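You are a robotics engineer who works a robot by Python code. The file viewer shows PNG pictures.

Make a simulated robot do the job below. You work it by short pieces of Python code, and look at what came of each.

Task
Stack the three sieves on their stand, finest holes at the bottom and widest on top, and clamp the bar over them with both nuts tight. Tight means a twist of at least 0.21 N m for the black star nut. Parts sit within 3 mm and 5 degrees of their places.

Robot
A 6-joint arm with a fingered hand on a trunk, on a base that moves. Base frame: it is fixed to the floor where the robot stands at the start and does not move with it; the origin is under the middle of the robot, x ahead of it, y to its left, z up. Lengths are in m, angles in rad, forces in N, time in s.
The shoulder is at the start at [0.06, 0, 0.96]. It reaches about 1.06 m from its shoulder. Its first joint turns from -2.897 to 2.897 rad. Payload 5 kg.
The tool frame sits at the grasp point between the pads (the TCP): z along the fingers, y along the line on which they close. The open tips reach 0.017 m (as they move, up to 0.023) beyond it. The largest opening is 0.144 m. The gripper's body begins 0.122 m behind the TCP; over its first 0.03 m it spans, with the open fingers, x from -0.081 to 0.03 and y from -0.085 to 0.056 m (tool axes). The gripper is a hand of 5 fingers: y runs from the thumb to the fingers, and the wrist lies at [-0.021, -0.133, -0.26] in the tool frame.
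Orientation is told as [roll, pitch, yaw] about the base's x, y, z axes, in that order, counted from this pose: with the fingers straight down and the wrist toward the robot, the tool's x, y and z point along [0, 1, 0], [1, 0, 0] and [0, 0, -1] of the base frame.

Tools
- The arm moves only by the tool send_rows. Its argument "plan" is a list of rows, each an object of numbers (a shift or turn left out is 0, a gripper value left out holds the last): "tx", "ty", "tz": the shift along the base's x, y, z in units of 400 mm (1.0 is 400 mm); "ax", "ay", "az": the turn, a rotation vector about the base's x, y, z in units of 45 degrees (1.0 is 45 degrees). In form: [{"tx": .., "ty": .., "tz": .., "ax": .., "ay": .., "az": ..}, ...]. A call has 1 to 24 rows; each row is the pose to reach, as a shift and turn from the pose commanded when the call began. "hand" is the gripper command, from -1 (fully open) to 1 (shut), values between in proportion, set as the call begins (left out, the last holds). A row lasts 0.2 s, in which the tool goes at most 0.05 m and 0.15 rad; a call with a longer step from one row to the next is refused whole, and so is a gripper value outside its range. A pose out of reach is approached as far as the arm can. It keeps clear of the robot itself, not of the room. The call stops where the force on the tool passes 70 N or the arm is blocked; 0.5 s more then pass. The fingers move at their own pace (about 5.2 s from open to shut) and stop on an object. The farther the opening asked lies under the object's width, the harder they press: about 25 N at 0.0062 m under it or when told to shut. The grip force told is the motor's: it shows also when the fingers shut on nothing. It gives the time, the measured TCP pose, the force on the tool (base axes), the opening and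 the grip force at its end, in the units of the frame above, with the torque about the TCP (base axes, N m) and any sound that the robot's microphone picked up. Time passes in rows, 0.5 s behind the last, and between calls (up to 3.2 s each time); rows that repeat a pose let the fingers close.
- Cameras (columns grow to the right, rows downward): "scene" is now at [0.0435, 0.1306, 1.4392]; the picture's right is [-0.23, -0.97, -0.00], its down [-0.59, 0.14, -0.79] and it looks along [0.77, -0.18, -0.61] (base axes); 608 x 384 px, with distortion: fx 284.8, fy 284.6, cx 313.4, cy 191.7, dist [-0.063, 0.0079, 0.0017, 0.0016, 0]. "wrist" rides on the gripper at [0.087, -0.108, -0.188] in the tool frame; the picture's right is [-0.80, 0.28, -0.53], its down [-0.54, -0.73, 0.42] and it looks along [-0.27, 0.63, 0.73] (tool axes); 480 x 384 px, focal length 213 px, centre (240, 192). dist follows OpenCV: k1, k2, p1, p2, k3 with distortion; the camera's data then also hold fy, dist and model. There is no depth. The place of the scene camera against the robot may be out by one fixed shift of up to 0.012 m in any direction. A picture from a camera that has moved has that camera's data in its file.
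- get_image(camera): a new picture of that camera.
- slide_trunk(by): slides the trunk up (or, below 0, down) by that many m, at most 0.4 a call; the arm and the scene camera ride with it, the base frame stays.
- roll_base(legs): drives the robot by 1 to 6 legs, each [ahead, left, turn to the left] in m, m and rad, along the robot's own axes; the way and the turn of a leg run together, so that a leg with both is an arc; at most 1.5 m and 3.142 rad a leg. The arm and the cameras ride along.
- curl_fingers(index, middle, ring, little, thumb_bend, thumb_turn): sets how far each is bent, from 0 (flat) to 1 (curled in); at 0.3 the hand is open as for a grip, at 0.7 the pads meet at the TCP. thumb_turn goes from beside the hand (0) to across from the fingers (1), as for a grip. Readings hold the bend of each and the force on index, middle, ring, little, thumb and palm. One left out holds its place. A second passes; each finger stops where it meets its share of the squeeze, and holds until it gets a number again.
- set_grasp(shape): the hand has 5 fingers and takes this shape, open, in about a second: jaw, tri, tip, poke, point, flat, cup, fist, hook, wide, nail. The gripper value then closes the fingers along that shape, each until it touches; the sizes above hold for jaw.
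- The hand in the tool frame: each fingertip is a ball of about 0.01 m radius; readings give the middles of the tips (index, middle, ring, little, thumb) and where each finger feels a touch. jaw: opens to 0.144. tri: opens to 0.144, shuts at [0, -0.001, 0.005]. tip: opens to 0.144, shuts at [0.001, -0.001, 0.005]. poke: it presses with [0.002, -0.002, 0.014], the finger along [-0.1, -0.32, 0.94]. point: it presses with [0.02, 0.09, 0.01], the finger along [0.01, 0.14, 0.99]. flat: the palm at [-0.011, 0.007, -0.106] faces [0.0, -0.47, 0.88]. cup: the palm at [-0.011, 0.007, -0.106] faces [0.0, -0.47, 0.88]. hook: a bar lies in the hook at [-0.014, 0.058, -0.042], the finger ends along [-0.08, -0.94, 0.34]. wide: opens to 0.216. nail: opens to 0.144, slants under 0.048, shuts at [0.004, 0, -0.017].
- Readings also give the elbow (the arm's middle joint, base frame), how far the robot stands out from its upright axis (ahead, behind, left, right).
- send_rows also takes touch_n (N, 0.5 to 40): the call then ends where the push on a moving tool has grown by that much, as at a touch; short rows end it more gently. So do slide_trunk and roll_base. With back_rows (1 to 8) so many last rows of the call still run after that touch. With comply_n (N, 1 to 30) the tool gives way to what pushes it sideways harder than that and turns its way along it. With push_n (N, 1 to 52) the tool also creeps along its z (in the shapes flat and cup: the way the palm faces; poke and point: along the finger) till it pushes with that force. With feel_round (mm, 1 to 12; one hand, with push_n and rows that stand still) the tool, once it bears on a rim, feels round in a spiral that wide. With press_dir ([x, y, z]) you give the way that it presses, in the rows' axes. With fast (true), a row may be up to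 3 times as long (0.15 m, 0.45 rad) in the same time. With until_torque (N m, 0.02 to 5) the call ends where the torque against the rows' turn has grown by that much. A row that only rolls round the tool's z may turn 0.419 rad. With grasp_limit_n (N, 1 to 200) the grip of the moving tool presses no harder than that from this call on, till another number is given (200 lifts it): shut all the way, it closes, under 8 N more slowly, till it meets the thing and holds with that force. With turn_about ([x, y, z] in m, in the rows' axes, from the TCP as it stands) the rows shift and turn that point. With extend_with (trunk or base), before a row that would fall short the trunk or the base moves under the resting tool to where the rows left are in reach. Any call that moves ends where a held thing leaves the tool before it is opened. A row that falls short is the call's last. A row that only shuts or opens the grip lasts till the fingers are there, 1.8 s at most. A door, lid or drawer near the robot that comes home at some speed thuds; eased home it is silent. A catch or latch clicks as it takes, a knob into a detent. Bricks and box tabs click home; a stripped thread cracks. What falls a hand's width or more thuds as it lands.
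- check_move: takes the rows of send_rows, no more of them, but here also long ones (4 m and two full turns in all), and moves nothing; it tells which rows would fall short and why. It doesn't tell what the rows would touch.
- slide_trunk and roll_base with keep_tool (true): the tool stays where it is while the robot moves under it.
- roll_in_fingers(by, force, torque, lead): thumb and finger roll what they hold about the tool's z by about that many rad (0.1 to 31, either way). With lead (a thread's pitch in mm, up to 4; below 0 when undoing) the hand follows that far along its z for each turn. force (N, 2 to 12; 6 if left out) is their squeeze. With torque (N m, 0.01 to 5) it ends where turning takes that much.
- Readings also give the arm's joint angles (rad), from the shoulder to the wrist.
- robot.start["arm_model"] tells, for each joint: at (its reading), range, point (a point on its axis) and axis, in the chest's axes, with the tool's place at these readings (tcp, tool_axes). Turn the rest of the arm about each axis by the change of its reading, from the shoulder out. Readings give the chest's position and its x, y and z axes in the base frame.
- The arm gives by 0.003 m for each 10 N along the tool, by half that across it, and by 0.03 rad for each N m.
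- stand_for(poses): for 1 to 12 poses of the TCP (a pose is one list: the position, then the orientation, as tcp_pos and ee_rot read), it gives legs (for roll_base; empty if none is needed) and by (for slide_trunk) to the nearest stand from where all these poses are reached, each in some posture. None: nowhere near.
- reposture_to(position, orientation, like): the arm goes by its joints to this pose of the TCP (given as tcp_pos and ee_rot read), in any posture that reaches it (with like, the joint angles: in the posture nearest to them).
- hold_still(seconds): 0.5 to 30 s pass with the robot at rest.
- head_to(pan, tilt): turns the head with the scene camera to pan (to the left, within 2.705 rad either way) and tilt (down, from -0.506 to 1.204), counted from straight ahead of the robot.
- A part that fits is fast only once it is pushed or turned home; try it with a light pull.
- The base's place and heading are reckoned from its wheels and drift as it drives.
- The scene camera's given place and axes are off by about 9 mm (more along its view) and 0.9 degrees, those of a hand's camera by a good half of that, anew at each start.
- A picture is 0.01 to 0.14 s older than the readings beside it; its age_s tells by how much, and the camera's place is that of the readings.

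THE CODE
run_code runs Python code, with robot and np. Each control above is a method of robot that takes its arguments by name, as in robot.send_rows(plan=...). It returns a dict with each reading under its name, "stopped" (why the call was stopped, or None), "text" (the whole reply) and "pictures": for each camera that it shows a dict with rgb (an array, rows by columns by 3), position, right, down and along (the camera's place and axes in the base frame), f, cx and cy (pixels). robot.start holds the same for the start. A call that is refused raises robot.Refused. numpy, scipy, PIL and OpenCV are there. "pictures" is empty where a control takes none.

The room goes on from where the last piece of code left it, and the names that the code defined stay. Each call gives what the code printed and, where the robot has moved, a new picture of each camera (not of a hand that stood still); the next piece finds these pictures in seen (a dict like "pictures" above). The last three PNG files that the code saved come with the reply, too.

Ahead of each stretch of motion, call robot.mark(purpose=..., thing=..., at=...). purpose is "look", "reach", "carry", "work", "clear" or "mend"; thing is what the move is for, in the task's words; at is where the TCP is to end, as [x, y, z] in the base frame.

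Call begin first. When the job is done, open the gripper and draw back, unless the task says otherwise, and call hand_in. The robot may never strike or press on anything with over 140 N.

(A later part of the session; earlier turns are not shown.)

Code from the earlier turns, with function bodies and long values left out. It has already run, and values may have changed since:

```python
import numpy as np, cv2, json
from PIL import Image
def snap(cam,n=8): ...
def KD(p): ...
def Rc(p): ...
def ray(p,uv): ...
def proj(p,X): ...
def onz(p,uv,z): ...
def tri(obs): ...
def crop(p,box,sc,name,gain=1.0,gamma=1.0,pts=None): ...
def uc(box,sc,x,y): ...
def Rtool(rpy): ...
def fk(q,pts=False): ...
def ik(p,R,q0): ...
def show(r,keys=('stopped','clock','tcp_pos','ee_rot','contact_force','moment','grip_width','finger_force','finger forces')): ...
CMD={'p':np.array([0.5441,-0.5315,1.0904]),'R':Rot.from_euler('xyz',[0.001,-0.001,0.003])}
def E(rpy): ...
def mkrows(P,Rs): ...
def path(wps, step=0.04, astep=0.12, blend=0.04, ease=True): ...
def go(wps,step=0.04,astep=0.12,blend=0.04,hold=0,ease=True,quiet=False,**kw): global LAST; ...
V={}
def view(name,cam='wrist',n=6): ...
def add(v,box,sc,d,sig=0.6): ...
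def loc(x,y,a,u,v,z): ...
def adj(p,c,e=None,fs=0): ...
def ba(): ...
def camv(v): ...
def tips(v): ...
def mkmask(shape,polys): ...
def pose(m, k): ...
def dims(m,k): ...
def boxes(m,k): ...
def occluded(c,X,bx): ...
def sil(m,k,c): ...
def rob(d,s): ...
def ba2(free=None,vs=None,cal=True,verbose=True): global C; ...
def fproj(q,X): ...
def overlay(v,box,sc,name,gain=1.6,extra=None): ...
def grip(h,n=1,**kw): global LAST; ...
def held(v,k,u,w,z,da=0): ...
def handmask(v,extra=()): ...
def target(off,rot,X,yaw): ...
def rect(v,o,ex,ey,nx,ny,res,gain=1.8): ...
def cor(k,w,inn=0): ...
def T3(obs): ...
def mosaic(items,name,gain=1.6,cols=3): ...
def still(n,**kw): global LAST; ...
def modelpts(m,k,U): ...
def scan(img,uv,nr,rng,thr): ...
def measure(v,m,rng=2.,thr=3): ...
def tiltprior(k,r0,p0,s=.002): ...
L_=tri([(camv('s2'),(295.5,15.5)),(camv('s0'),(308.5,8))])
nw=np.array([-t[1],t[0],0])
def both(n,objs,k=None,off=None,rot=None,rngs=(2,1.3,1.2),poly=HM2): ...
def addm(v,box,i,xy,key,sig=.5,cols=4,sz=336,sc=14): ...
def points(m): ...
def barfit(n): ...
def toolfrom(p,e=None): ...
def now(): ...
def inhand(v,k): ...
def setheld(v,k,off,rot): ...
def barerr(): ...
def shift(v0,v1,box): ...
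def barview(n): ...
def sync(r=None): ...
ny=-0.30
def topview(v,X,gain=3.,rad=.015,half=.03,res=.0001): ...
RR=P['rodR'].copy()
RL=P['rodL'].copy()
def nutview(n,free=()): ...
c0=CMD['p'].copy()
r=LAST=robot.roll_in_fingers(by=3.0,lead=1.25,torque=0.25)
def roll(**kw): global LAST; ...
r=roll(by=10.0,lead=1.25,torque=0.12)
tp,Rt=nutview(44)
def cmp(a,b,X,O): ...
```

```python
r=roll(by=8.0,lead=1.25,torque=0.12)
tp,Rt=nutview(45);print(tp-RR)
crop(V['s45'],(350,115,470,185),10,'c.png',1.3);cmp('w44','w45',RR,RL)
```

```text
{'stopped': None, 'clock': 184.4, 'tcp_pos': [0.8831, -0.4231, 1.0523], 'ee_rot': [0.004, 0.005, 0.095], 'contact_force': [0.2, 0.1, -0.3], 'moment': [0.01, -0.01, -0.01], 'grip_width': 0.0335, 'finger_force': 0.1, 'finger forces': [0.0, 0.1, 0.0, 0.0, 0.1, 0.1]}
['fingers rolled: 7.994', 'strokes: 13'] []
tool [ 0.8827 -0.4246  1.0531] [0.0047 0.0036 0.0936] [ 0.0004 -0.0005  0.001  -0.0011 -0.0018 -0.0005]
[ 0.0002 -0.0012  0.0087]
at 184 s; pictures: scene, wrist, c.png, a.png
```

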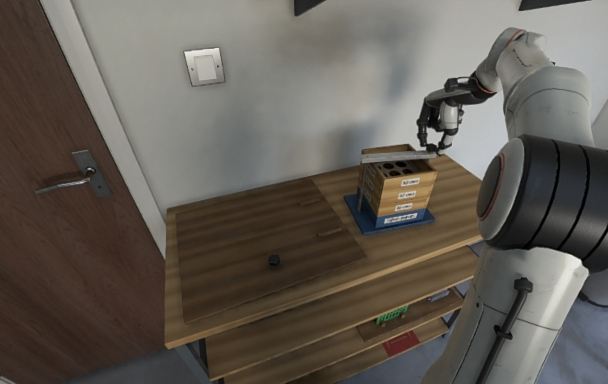

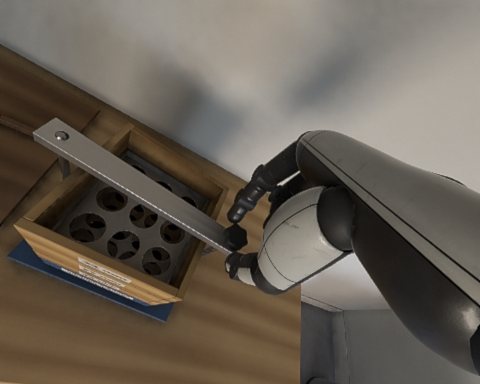

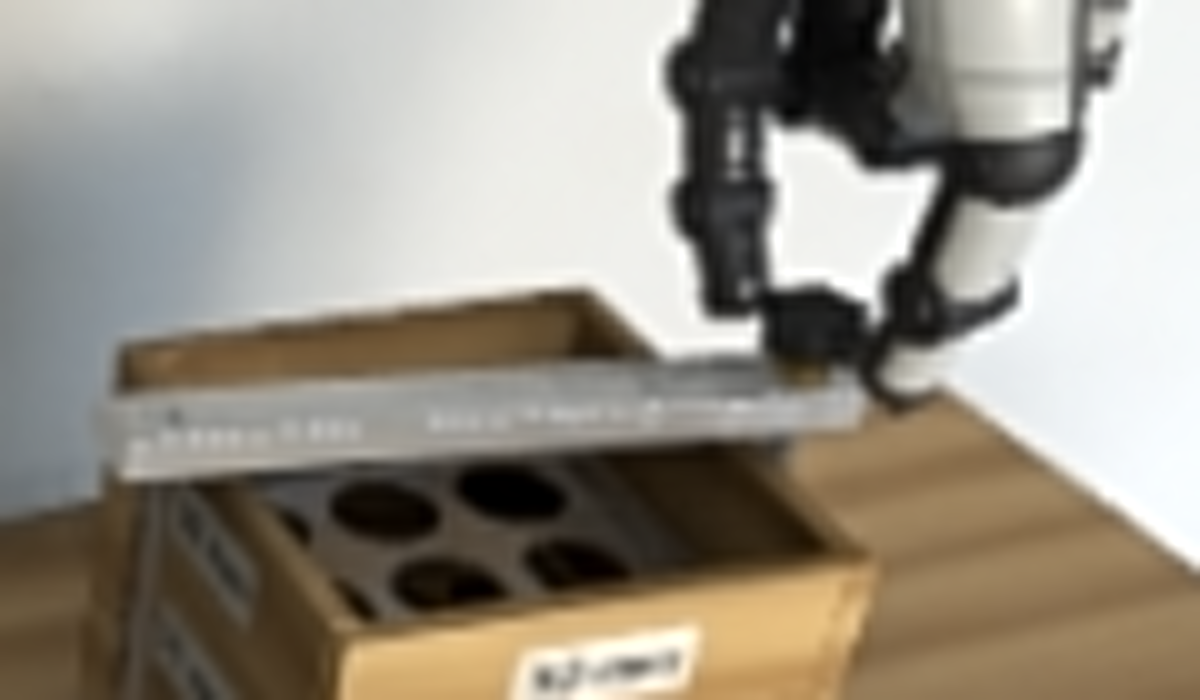

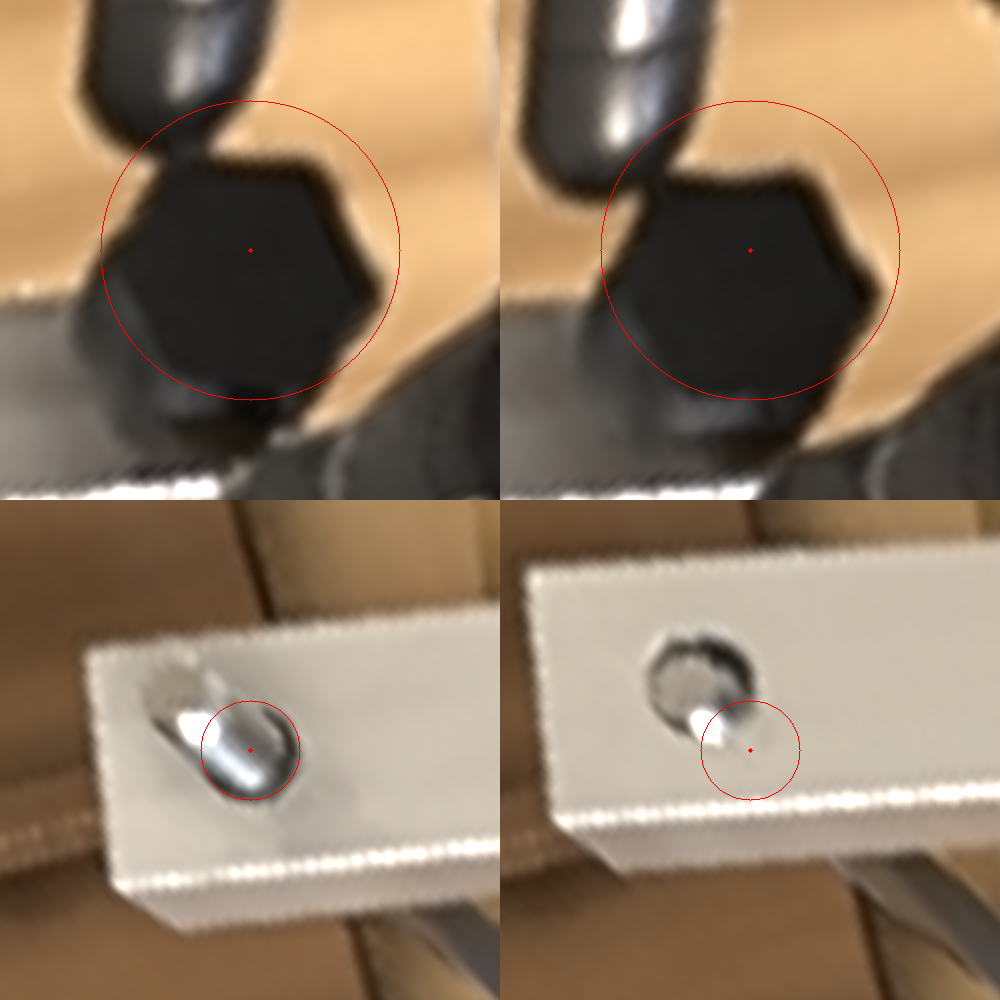

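```python
robot.mark(purpose='mend',thing='the first star nut',at=(RR+[0,0,.009]).round(3).tolist())
r=roll(by=-4.0)
tp,Rt=nutview(46);print(tp-RR)
crop(V['s46'],(350,115,470,185),10,'c.png',1.3);cmp('w44','w46',RR,RL)
```

```text
{'stopped': None, 'clock': 201.6, 'tcp_pos': [0.8831, -0.4232, 1.0522], 'ee_rot': [0.004, 0.005, 0.095], 'contact_force': [-0.2, -0.2, 0.7], 'moment': [0.03, -0.04, 0.02], 'grip_width': 0.0359, 'finger_force': 0.0, 'finger forces': [0.0, 0.0, 0.0, 0.0, 0.1, 0.0]}
['fingers rolled: -3.979', 'strokes: 7'] []
tool [ 0.8833 -0.4247  1.0532] [0.0046 0.0055 0.0948] [ 0.0012 -0.0005  0.0013 -0.0015 -0.0001  0.0008]
[ 0.0008 -0.0014  0.0088]
at 202 s; pictures: scene, wrist, c.png, a.png
```

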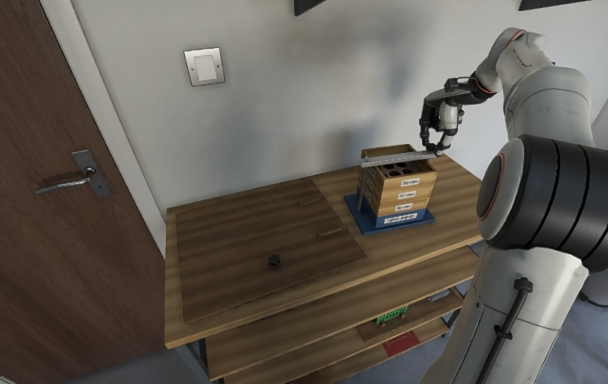

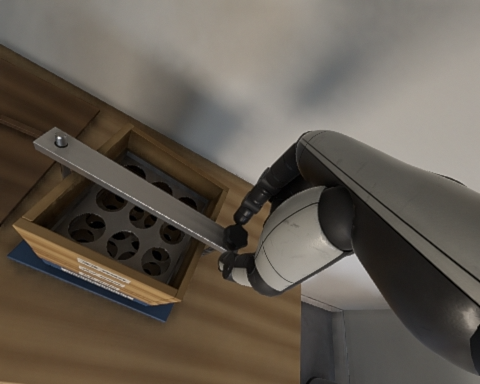

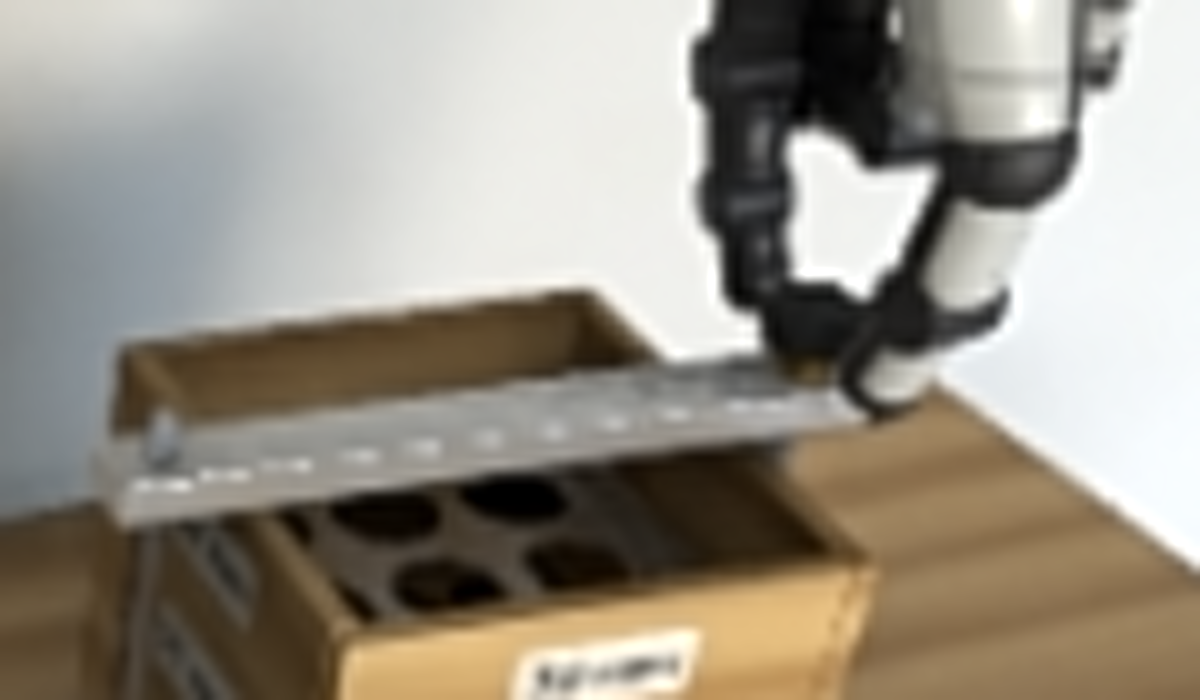

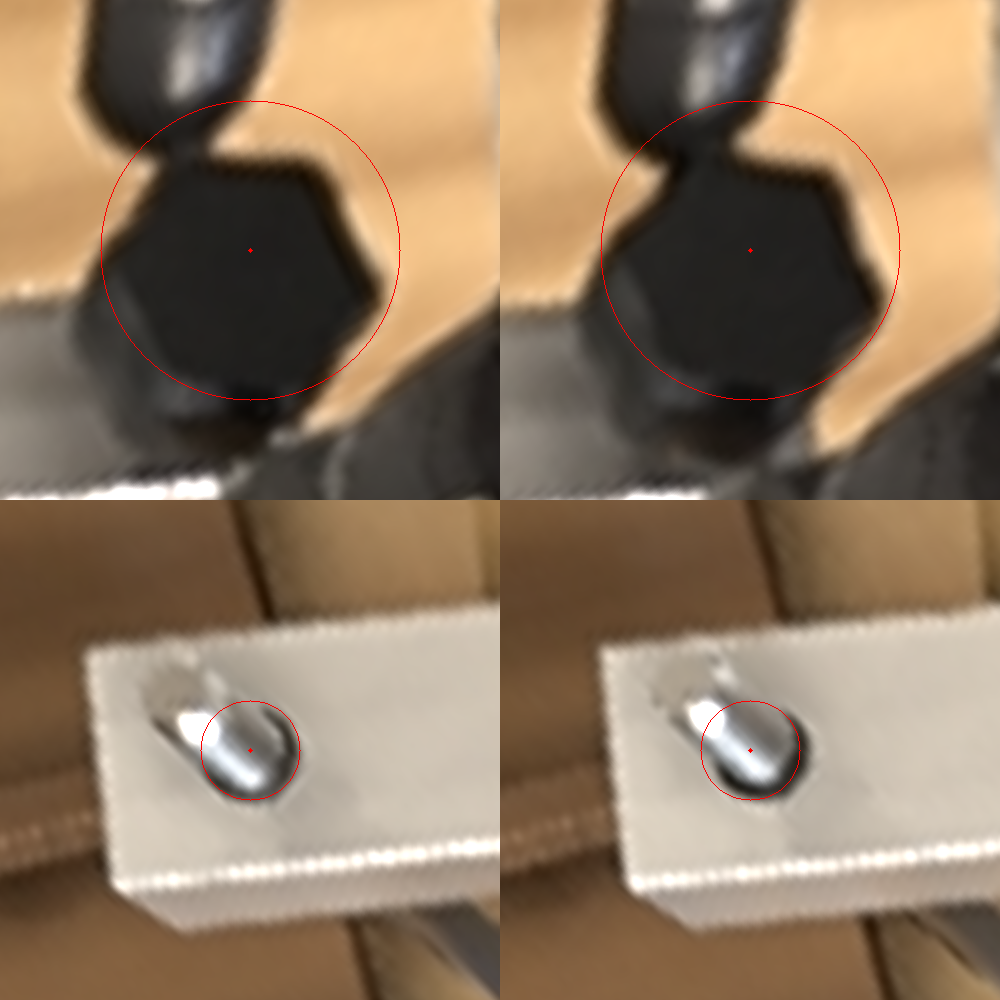

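```python
robot.mark(purpose='clear',thing='the first star nut',at=[0.88,-0.42,1.095])
r=grip(0.40);sync()
NL=np.array([0.7099,0.0220,0.8675])
robot.mark(purpose='reach',thing='the second star nut',at=NL.round(3).tolist())
r=go([(CMD['p']+[0,0,.05],[0,0,.095]),([0.76,-0.20,1.09],[0,0,-.1]),([NL[0]+.003,NL[1]-.008,0.97],[0,0,ny]),([NL[0],NL[1],0.90],[0,0,ny])],step=0.038,blend=.03)
tp,Rt=now();print(tp-NL,Rt.as_euler('xyz'))
p=view('w47');crop(p,(160,160,300,300),7,'b.png',2.2,pts=fproj(camv('w47'),[NL]))
Image.fromarray(topview('w47',NL)).save('a.png')
```

```text
{'stopped': None, 'clock': 202.5, 'tcp_pos': [0.8832, -0.4231, 1.0523], 'ee_rot': [0.004, 0.005, 0.095], 'contact_force': [0.0, 0.1, -0.3], 'moment': [-0.01, 0.03, 0.0], 'grip_width': 0.0436, 'finger_force': 0.0, 'finger forces': [0.0, 0.0, 0.0, 0.0, 0.1, 0.1]}
[[-0.0001, 0.0305, 0.0061], [-0.0113, -0.0055, -0.0673], [-0.035, -0.01, -0.0786], [-0.0515, -0.0116, -0.0887], [0.0, -0.0331, 0.0041]] []
18 rows; cmd [0.7099 0.022  0.9   ] [ 0.   0.  -0.3]
{'stopped': None, 'clock': 207.4, 'tcp_pos': [0.7112, 0.022, 0.9003], 'ee_rot': [-0.006, -0.003, -0.295], 'contact_force': [1.0, 1.1, 0.0], 'moment': [0.0, -0.02, 0.01], 'grip_width': 0.0438, 'finger_force': 0.1, 'finger forces': [0.0, 0.0, 0.0, 0.1, 0.0, 0.0]}
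[0.002  0.0003 0.0323] [-0.0056 -0.0037 -0.2946]
at 207 s; pictures: scene, wrist, b.png, a.png
```

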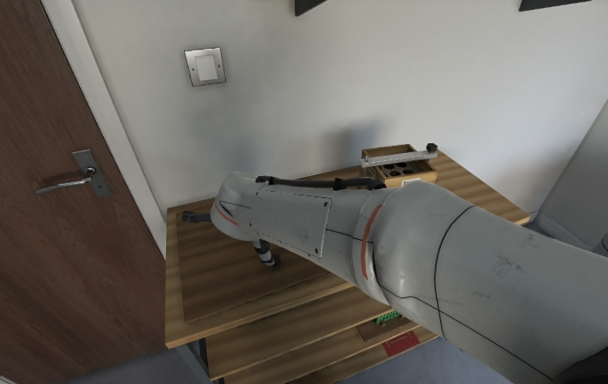

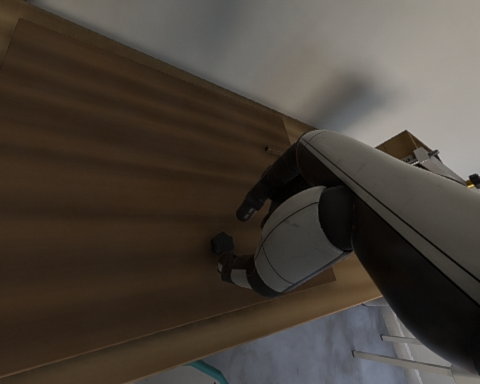

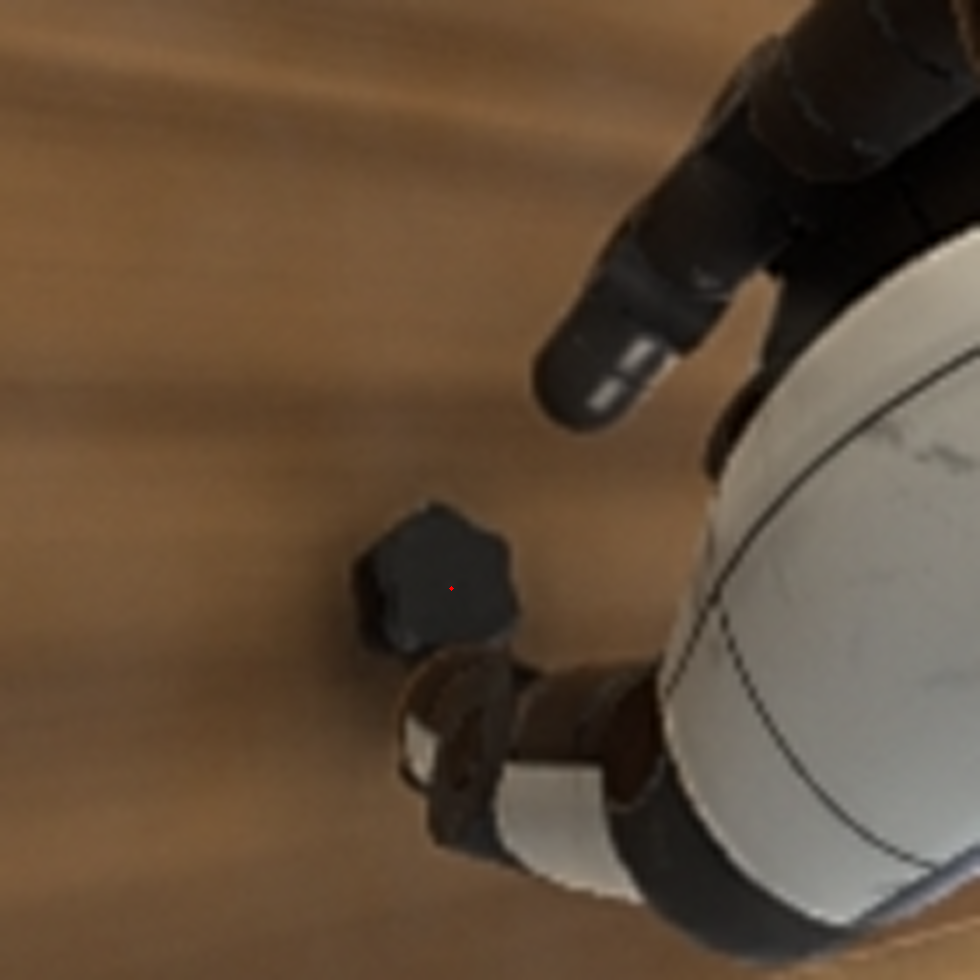

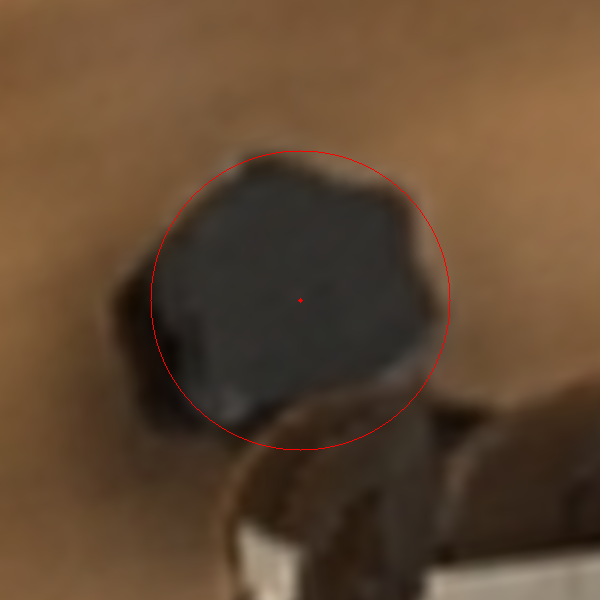

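```python
CMD['p']=CMD['p']+[.0012,0,0];CMD['R']=CMD['R']*E([-.002,-.002,0])
r=go([(NL+[.0003,.0005,.0005],[0,0,ny])],step=0.015,touch_n=4);print(now()[0]-NL,now()[1].as_euler('xyz'))
if not r['stopped'] and np.linalg.norm(now()[0]-NL)<.003:
    r=grip(1,grasp_limit_n=12);view('w48');t48=now()[0];print(t48-NL)
    if .022<r['grip_width']<.031 and r['finger forces'][0]>5:
        robot.mark(purpose='carry',thing='the second star nut',at=(RL+[0,0,.014]).round(3).tolist())
        r=go([(NL+[0,0,.07],[0,0,ny]),([0.78,-0.10,1.095],[0,0,-.05]),([RL[0]-.003,RL[1]+.005,1.098],[0,0,.1]),([RL[0],RL[1],1.074],[0,0,.1])],step=0.036,blend=.05)
        print(now()[0]-RL,[l for l in r['text'].split('\n') if 'touch' in l or 'allow' in l])
        tp,Rt=nutview(49);print(tp-RL)
        crop(V['s49'],(335,115,405,185),14,'c.png',1.3,pts=fproj(camv('s49'),[RL,tp,tp-[0,0,.0203]]))
        Image.fromarray(np.hstack([topview('w48',[t48[0],t48[1],.8675],2.8,half=.025),topview('w49',tp-[0,0,.0003],2.2,half=.025),topview('w49',RL,1.5,.004,half=.025)])).save('a.png')
```

```text
4 rows; cmd [0.7102 0.0225 0.868 ] [ 0.   0.  -0.3]
{'stopped': None, 'clock': 209.0, 'tcp_pos': [0.7102, 0.0218, 0.8677], 'ee_rot': [-0.006, -0.003, -0.295], 'contact_force': [-0.4, 0.1, -0.1], 'moment': [0.0, -0.01, -0.01], 'grip_width': 0.0438, 'finger_force': 0.0, 'finger forces': [0.0, 0.0, 0.0, 0.0, 0.0, 0.0]}
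[ 0.001  -0.0005  0.002 ] [-0.0055 -0.0046 -0.2966]
{'stopped': None, 'clock': 210.7, 'tcp_pos': [0.7101, 0.0219, 0.8682], 'ee_rot': [-0.006, -0.005, -0.295], 'contact_force': [0.0, 0.2, 0.1], 'moment': [0.02, 0.01, 0.04], 'grip_width': 0.0275, 'finger_force': 12.5, 'finger forces': [10.2, 0.0, 0.0, 0.1, 10.4, 0.0]}
[[0.0007, 0.0216, 0.0052], [-0.012, -0.0052, -0.0766], [-0.0352, -0.01, -0.0863], [-0.0506, -0.0102, -0.0947], [-0.0012, -0.0249, 0.0034]] ['touch: [[0.0025, 0.0129, 0.0044], -, -, -, [-0.0028, -0.0159, 0.0034]]']
[ 0.0009 -0.0004  0.0024]
14 rows; cmd [ 0.8624 -0.2344  1.074 ] [0.  0.  0.1]
{'stopped': None, 'clock': 214.8, 'tcp_pos': [0.8627, -0.2358, 1.0743], 'ee_rot': [-0.006, -0.006, 0.107], 'contact_force': [-0.2, -0.2, -0.6], 'moment': [0.03, 0.0, 0.03], 'grip_width': 0.0275, 'finger_force': 12.0, 'finger forces': [10.5, 0.0, 0.0, 0.0, 10.6, 0.0]}
[-0.0005 -0.      0.0298] ['touch: [[0.0022, 0.0141, 0.0052], -, -, -, [-0.0006, -0.0156, 0.0037]]', "joints allow a turn about the tool's z of: [2.094, -1.571]"]
tool [ 0.8621 -0.2354  1.0749] [-0.0046 -0.004   0.1062] [ 0.0004 -0.001   0.0009 -0.0008  0.0013  0.0008]
[-0.0003 -0.001   0.0306]
at 215 s; pictures: scene, wrist, c.png, a.png
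```

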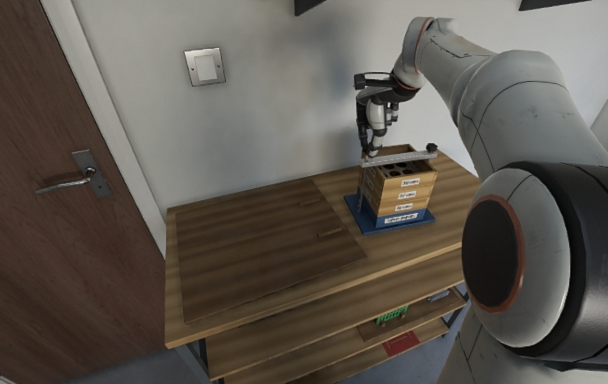

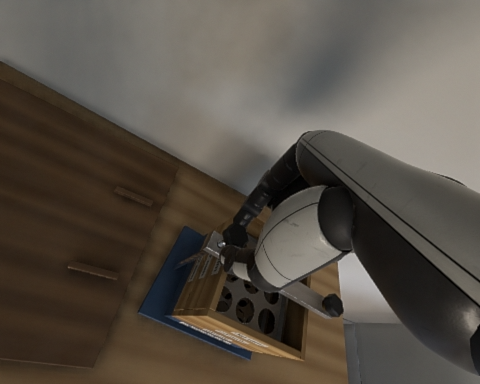

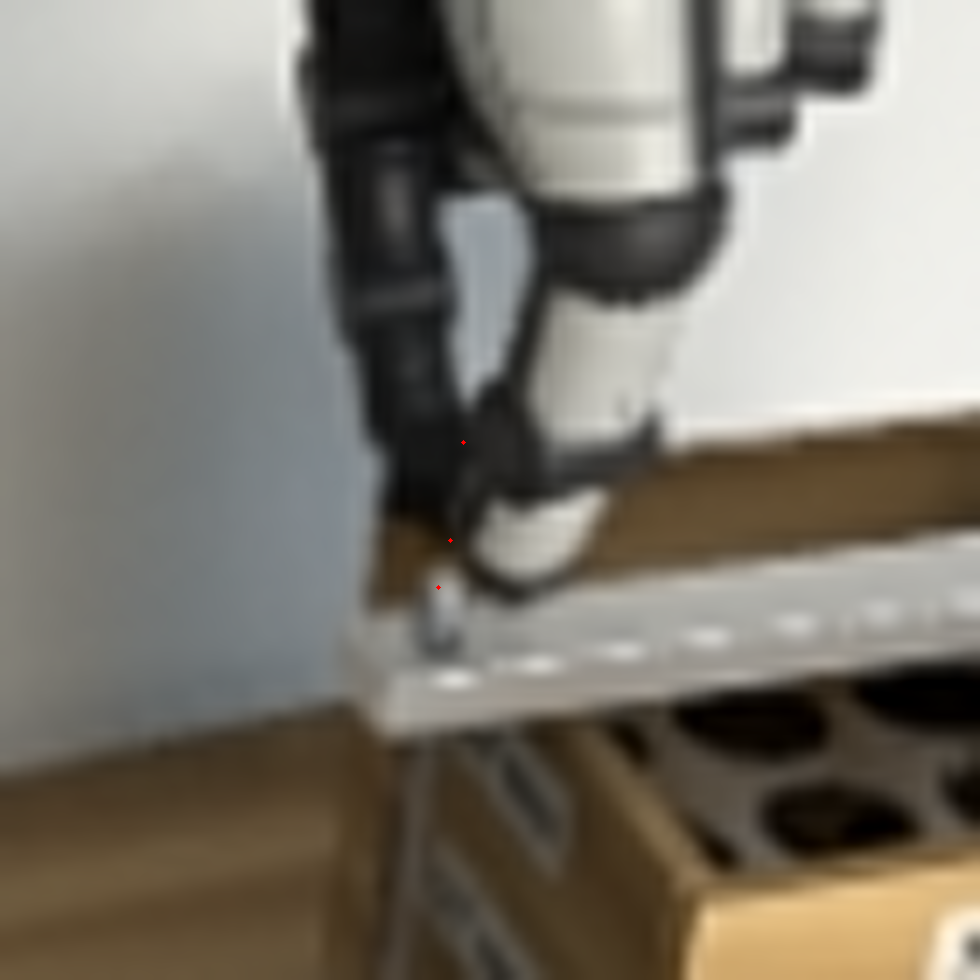

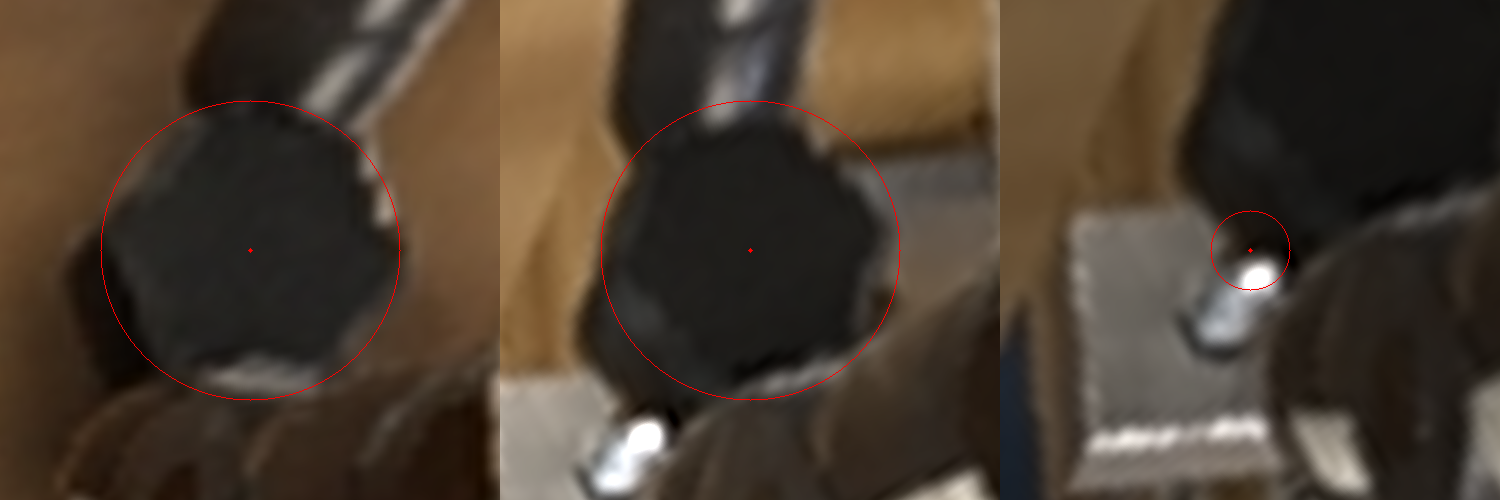

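```python
c0=CMD['p'].copy();Rn=CMD['R']
r=go([(c0+[.0008,-.0006,-.003],Rn),(c0+[.0008,-.0006,-.007],Rn)],step=0.003,blend=.001,ease=False)
e=now()[0]-RL;print(e)
d=np.clip(np.array([.0004,-.0006])-e[:2],-.0015,.0015)*.7
r=go([(CMD['p']+[d[0],d[1],-.0008],CMD['R'])],step=0.002,ease=False,hold=8,push_n=3)
print(now()[0]-RL,[l for l in r['text'].split('\n') if any(w in l for w in('touch','sound','mean'))])
tp,Rt=nutview(50);print(tp-RL)
crop(V['s50'],(335,115,455,185),10,'c.png',1.3)
Image.fromarray(topview('w50',[RL[0],RL[1],1.0577],2.2)).save('a.png')
```

```text
3 rows; cmd [ 0.8632 -0.235   1.067 ] [0.  0.  0.1]
{'stopped': None, 'clock': 215.6, 'tcp_pos': [0.8627, -0.2359, 1.067], 'ee_rot': [-0.004, -0.006, 0.107], 'contact_force': [0.2, 0.0, -0.1], 'moment': [-0.01, 0.02, 0.02], 'grip_width': 0.0275, 'finger_force': 12.8, 'finger forces': [10.6, 0.1, 0.0, 0.1, 10.6, 0.0]}
[-0.0001  0.0005  0.0231]
9 rows; cmd [ 0.8623 -0.2352  1.0567] [-0.0038 -0.0056  0.1055]
{'stopped': None, 'clock': 217.9, 'tcp_pos': [0.8632, -0.2341, 1.057], 'ee_rot': [-0.006, -0.006, 0.107], 'contact_force': [-1.5, 0.1, 3.2], 'moment': [0.0, 0.0, -0.04], 'grip_width': 0.0275, 'finger_force': 12.0, 'finger forces': [9.4, 0.0, 0.1, 0.0, 11.8, 0.0]}
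[-0.0002 -0.0009  0.0124] ['mean force: [-0.52, 0.3, 0.38]', 'touch: [[0.0027, 0.0124, 0.0053], -, -, -, [-0.0005, -0.0161, 0.0041]]']
tool [ 0.8629 -0.2356  1.0579] [-0.004  -0.0054  0.1069] [ 0.0005 -0.0004  0.0012 -0.0002  0.0001  0.0014]
[ 0.0004 -0.0012  0.0136]
at 218 s; pictures: scene, wrist, c.png, a.png
```

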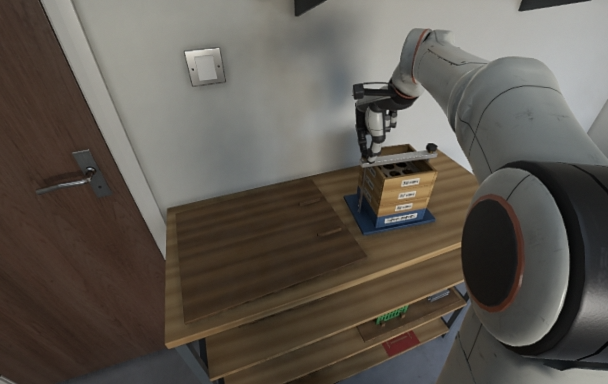

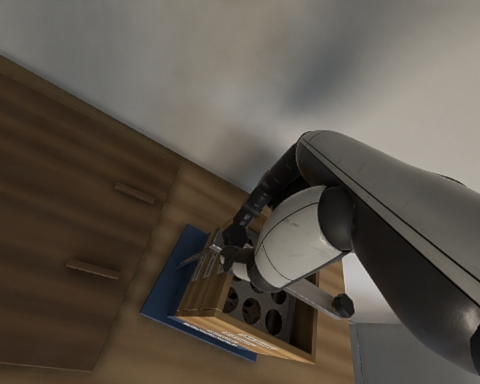

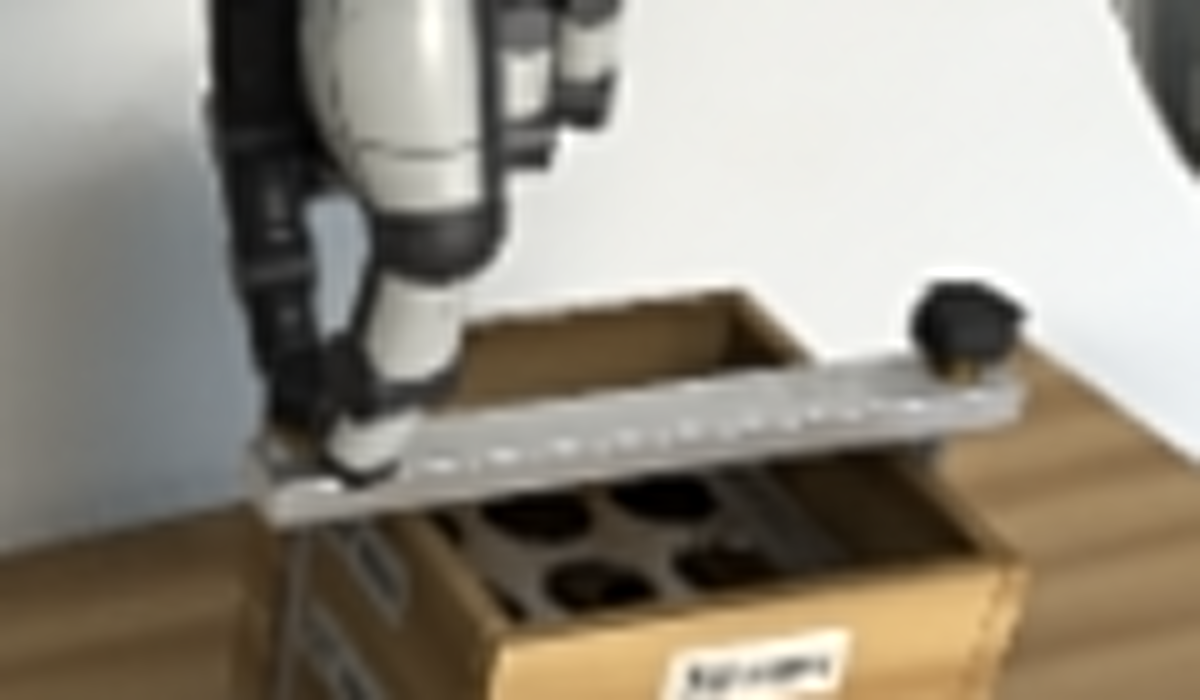

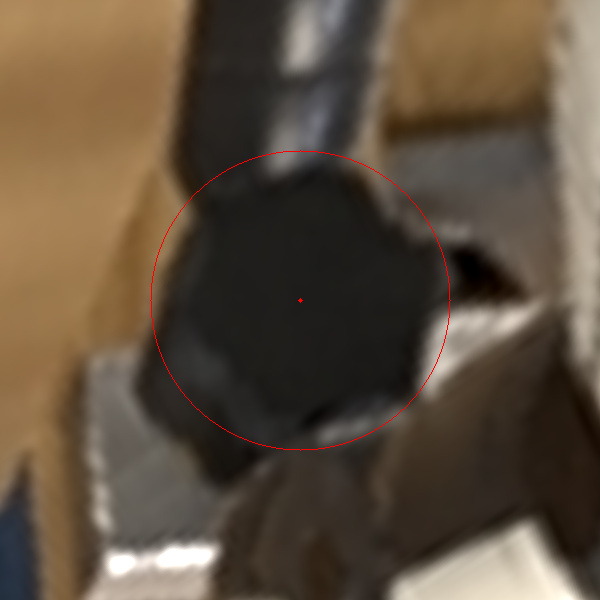

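```python
robot.mark(purpose='work',thing='the second star nut',at=(RL+[0,0,.009]).round(3).tolist())
r=roll(by=21.0,lead=1.25,torque=0.12)
tp,Rt=nutview(51);print(tp-RL,now()[0]-RL)
crop(V['s51'],(335,115,455,185),10,'c.png',1.3)
Image.fromarray(np.hstack([topview(v,[RL[0],RL[1],1.0577],2.2) for v in('w50','w51')])).save('a.png')
```

```text
{'stopped': 'the twist at the wrist rose to the torque asked for', 'clock': 284.5, 'tcp_pos': [0.862, -0.2357, 1.0509], 'ee_rot': [0.0, -0.006, -0.146], 'contact_force': [-0.5, -0.1, 0.3], 'moment': [-0.04, -0.01, 0.02], 'grip_width': 0.0357, 'finger_force': 0.0, 'finger forces': [0.0, 0.0, 0.1, 0.0, 0.0, 0.1]}
['fingers rolled: 20.106', 'strokes: 28', 'stopped: the twist at the wrist rose to the torque asked for'] []
tool [ 0.8631 -0.2361  1.0516] [-0.0001 -0.0064 -0.145 ] [ 0.0003 -0.0003  0.0013  0.0003  0.0013  0.0008]
[ 0.0007 -0.0017  0.0072] [ 0.0006 -0.0015  0.0061]
at 285 s; pictures: scene, wrist, c.png, a.png
```

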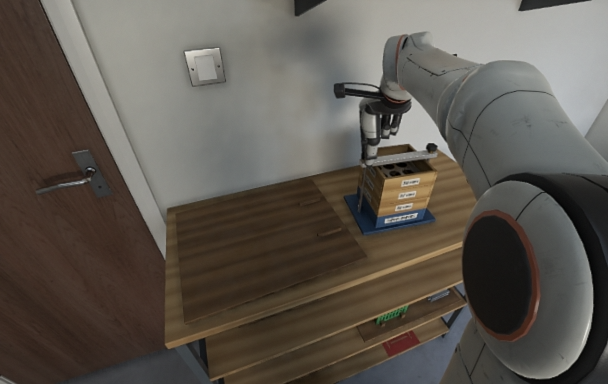

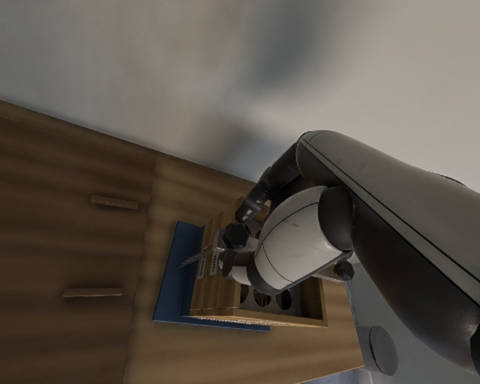

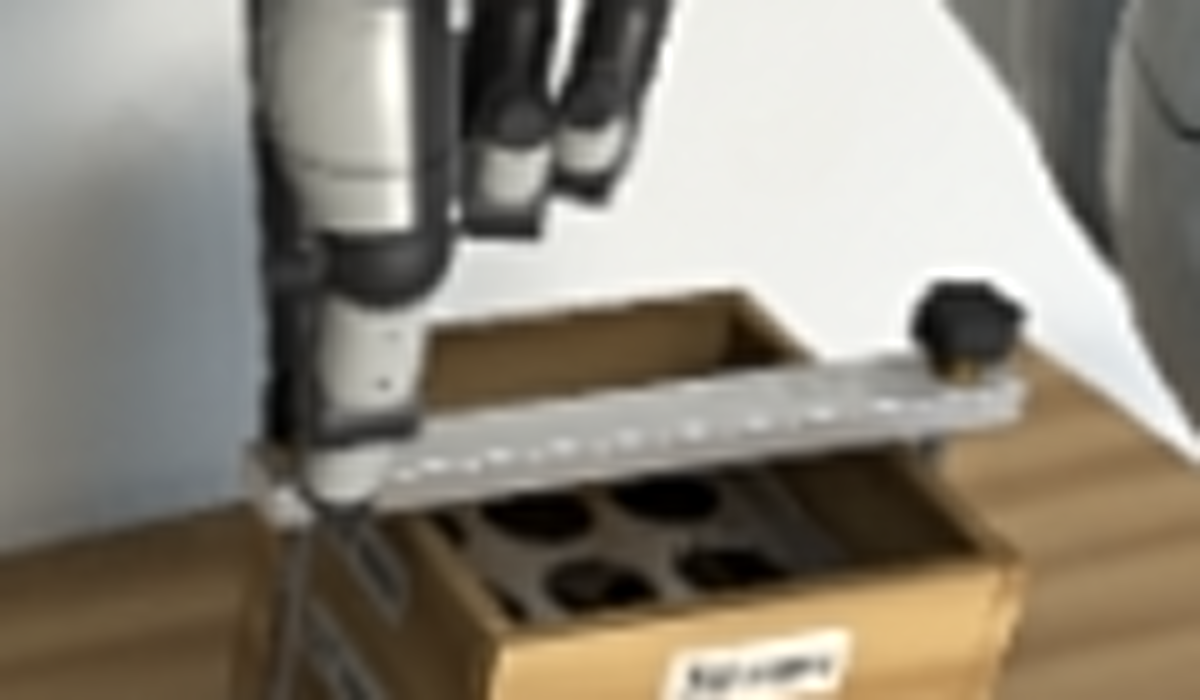

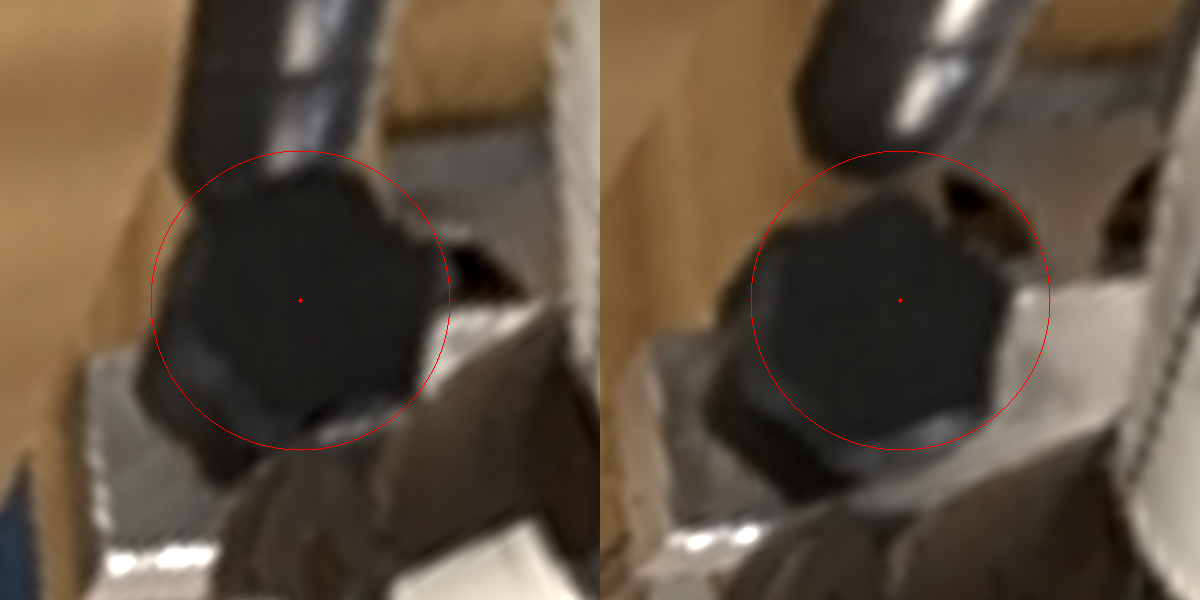

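```python
sync();ye=CMD['R'].as_euler('xyz')[2]
r=go([([RL[0]+.0003,RL[1]-.0005,1.0528],[0,-.003,ye])],step=0.002,ease=False,hold=5,hand=1,grasp_limit_n=25)
print(now()[0]-RL,[l for l in r['text'].split('\n') if any(w in l for w in('touch','sound','mean'))])
view('w52')
def twist(a,tq,astep=.04):
    y0=now()[1].as_euler('xyz')[2]
    r=go([(CMD['p'].copy(),E([0,0,-a])*CMD['R'])],astep=astep,ease=False,until_torque=tq)
    print('turned',y0-now()[1].as_euler('xyz')[2],r['fingertips'][0],r['fingertips'][4],[l for l in r['text'].split('\n') if any(w in l for w in('touch','sound','mean'))]);return r
if r['finger forces'][0]>10:
    r=twist(.8,.29)
view('w53')
Image.fromarray(np.hstack([topview(v,[RL[0],RL[1],1.0535],2.4,half=.025) for v in('w51','w52','w53')])).save('a.png')
```

```text
7 rows; cmd [ 0.8627 -0.2349  1.0528] [-0.     -0.003  -0.1458]
{'stopped': None, 'clock': 286.3, 'tcp_pos': [0.8631, -0.2357, 1.0532], 'ee_rot': [0.0, -0.006, -0.144], 'contact_force': [-1.0, -1.6, 0.1], 'moment': [0.0, -0.01, 0.04], 'grip_width': 0.0219, 'finger_force': 25.6, 'finger forces': [24.1, 0.1, 0.0, 0.2, 24.2, 0.0]}
[ 0.001  -0.0011  0.0074] ['mean force: [0.26, -0.92, 0.05]', 'touch: [[0.0008, 0.0129, 0.0065], -, -, -, [0.0008, -0.0175, 0.0043]]']
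20 rows; cmd [ 0.8627 -0.2349  1.0528] [ 0.     -0.003  -0.9458]
{'stopped': None, 'clock': 292.1, 'tcp_pos': [0.8611, -0.2353, 1.0531], 'ee_rot': [-0.002, -0.009, -0.934], 'contact_force': [-4.2, -3.2, 0.9], 'moment': [-0.03, 0.0, 0.3], 'grip_width': 0.0209, 'finger_force': 25.0, 'finger forces': [25.0, 0.0, 0.0, 0.0, 25.0, 0.1]}
turned 0.7859507972158054 [0.0007, 0.0189, 0.0059] [-0.001, -0.0243, 0.0045] ['touch: [[0.0009, 0.0126, 0.006], -, -, -, [0.0, -0.0163, 0.0038]]']
at 292 s; pictures: scene, wrist, a.png
```

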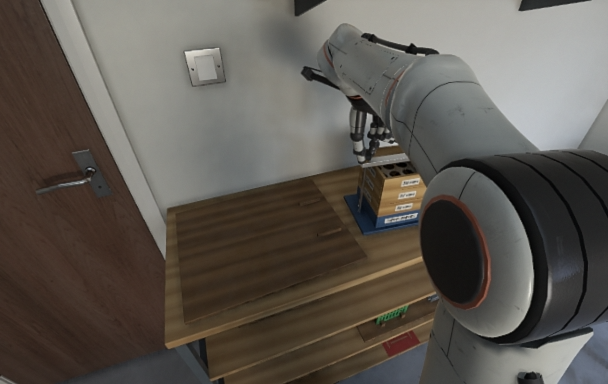

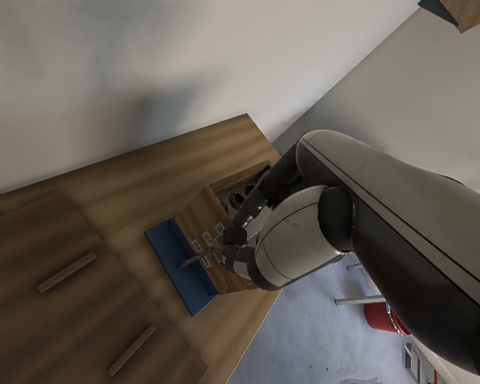

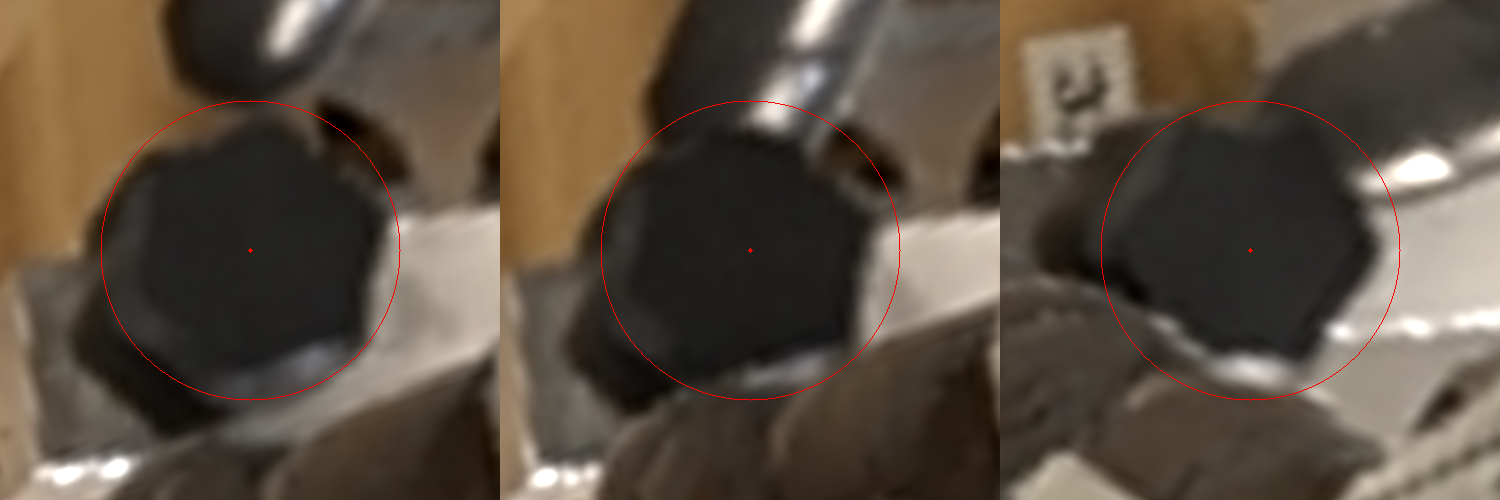

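```python
r=LAST=robot.hold_still(seconds=0.5);show(r)
view('w54');print(shift('w53','w54',(222,222,252,250)))
```

```text
{'stopped': None, 'clock': 292.6, 'tcp_pos': [0.861, -0.2353, 1.0531], 'ee_rot': [-0.003, -0.007, -0.934], 'contact_force': [-4.8, -3.5, -0.2], 'moment': [-0.05, 0.03, 0.34], 'grip_width': 0.0215, 'finger_force': 24.7, 'finger forces': [25.3, 0.0, 0.0, 0.0, 25.6, 0.0]}
[ 0.1733 -0.1828]
at 293 s; pictures: scene, wrist
```

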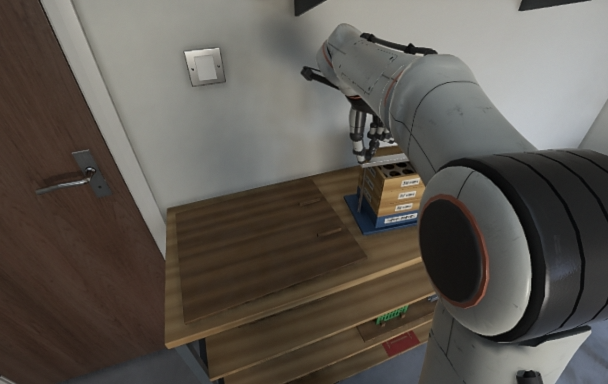

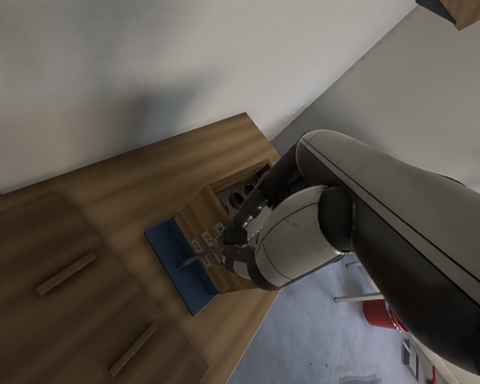

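```python
Xs=onz(camv('w54'),(461,31),1.398);print('shelf depth',nw@(L_[0]-Xs))
robot.mark(purpose='clear',thing='the second star nut',at=[0.862,-0.235,1.083])
r=grip(0.40);sync();ye=CMD['R'].as_euler('xyz')[2]
robot.mark(purpose='reach',thing='the first star nut',at=[0.883,-0.424,1.053])
r=go([(CMD['p']+[0,0,.03],[0,0,ye+.2]),([RR[0],RR[1]-.0005,1.085],[0,0,.25]),([RR[0],RR[1]-.0005,1.074],[0,0,.3])],step=0.025,astep=.11,blend=.01)
tp,Rt=nutview(55);print(now()[0]-RR,tp-RR)
crop(V['s55'],(335,115,465,195),10,'c.png',1.3)
Image.fromarray(np.hstack([topview('w55',[X[0],X[1],1.0535],2.4,half=.025) for X in(RL,RR)])).save('a.png')
```

```text
shelf depth 0.22390229100625408
{'stopped': None, 'clock': 294.5, 'tcp_pos': [0.861, -0.2348, 1.0532], 'ee_rot': [-0.003, -0.007, -0.934], 'contact_force': [-0.8, 0.0, 0.0], 'moment': [0.0, -0.03, -0.01], 'grip_width': 0.0458, 'finger_force': 0.1, 'finger forces': [0.0, 0.0, 0.0, 0.0, 0.0, 0.1]}
[[-0.0002, 0.0317, 0.0068], [-0.0129, -0.006, -0.068], [-0.0349, -0.0095, -0.0817], [-0.0524, -0.0103, -0.09], [-0.0003, -0.0337, 0.0043]] []
13 rows; cmd [ 0.8825 -0.4239  1.074 ] [0.  0.  0.3]
{'stopped': None, 'clock': 297.7, 'tcp_pos': [0.883, -0.4248, 1.0745], 'ee_rot': [0.009, 0.002, 0.289], 'contact_force': [-0.3, -0.8, 0.2], 'moment': [0.01, 0.0, 0.0], 'grip_width': 0.0457, 'finger_force': 0.0, 'finger forces': [0.0, 0.0, 0.0, 0.1, 0.0, 0.1]}
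tool [ 0.8838 -0.4256  1.0747] [0.0111 0.0041 0.2907] [ 0.0008 -0.0004  0.001   0.001   0.0015 -0.0008]
[ 0.0009 -0.0019  0.0295] [ 0.0014 -0.0023  0.0303]
at 298 s; pictures: scene, wrist, c.png, a.png
```

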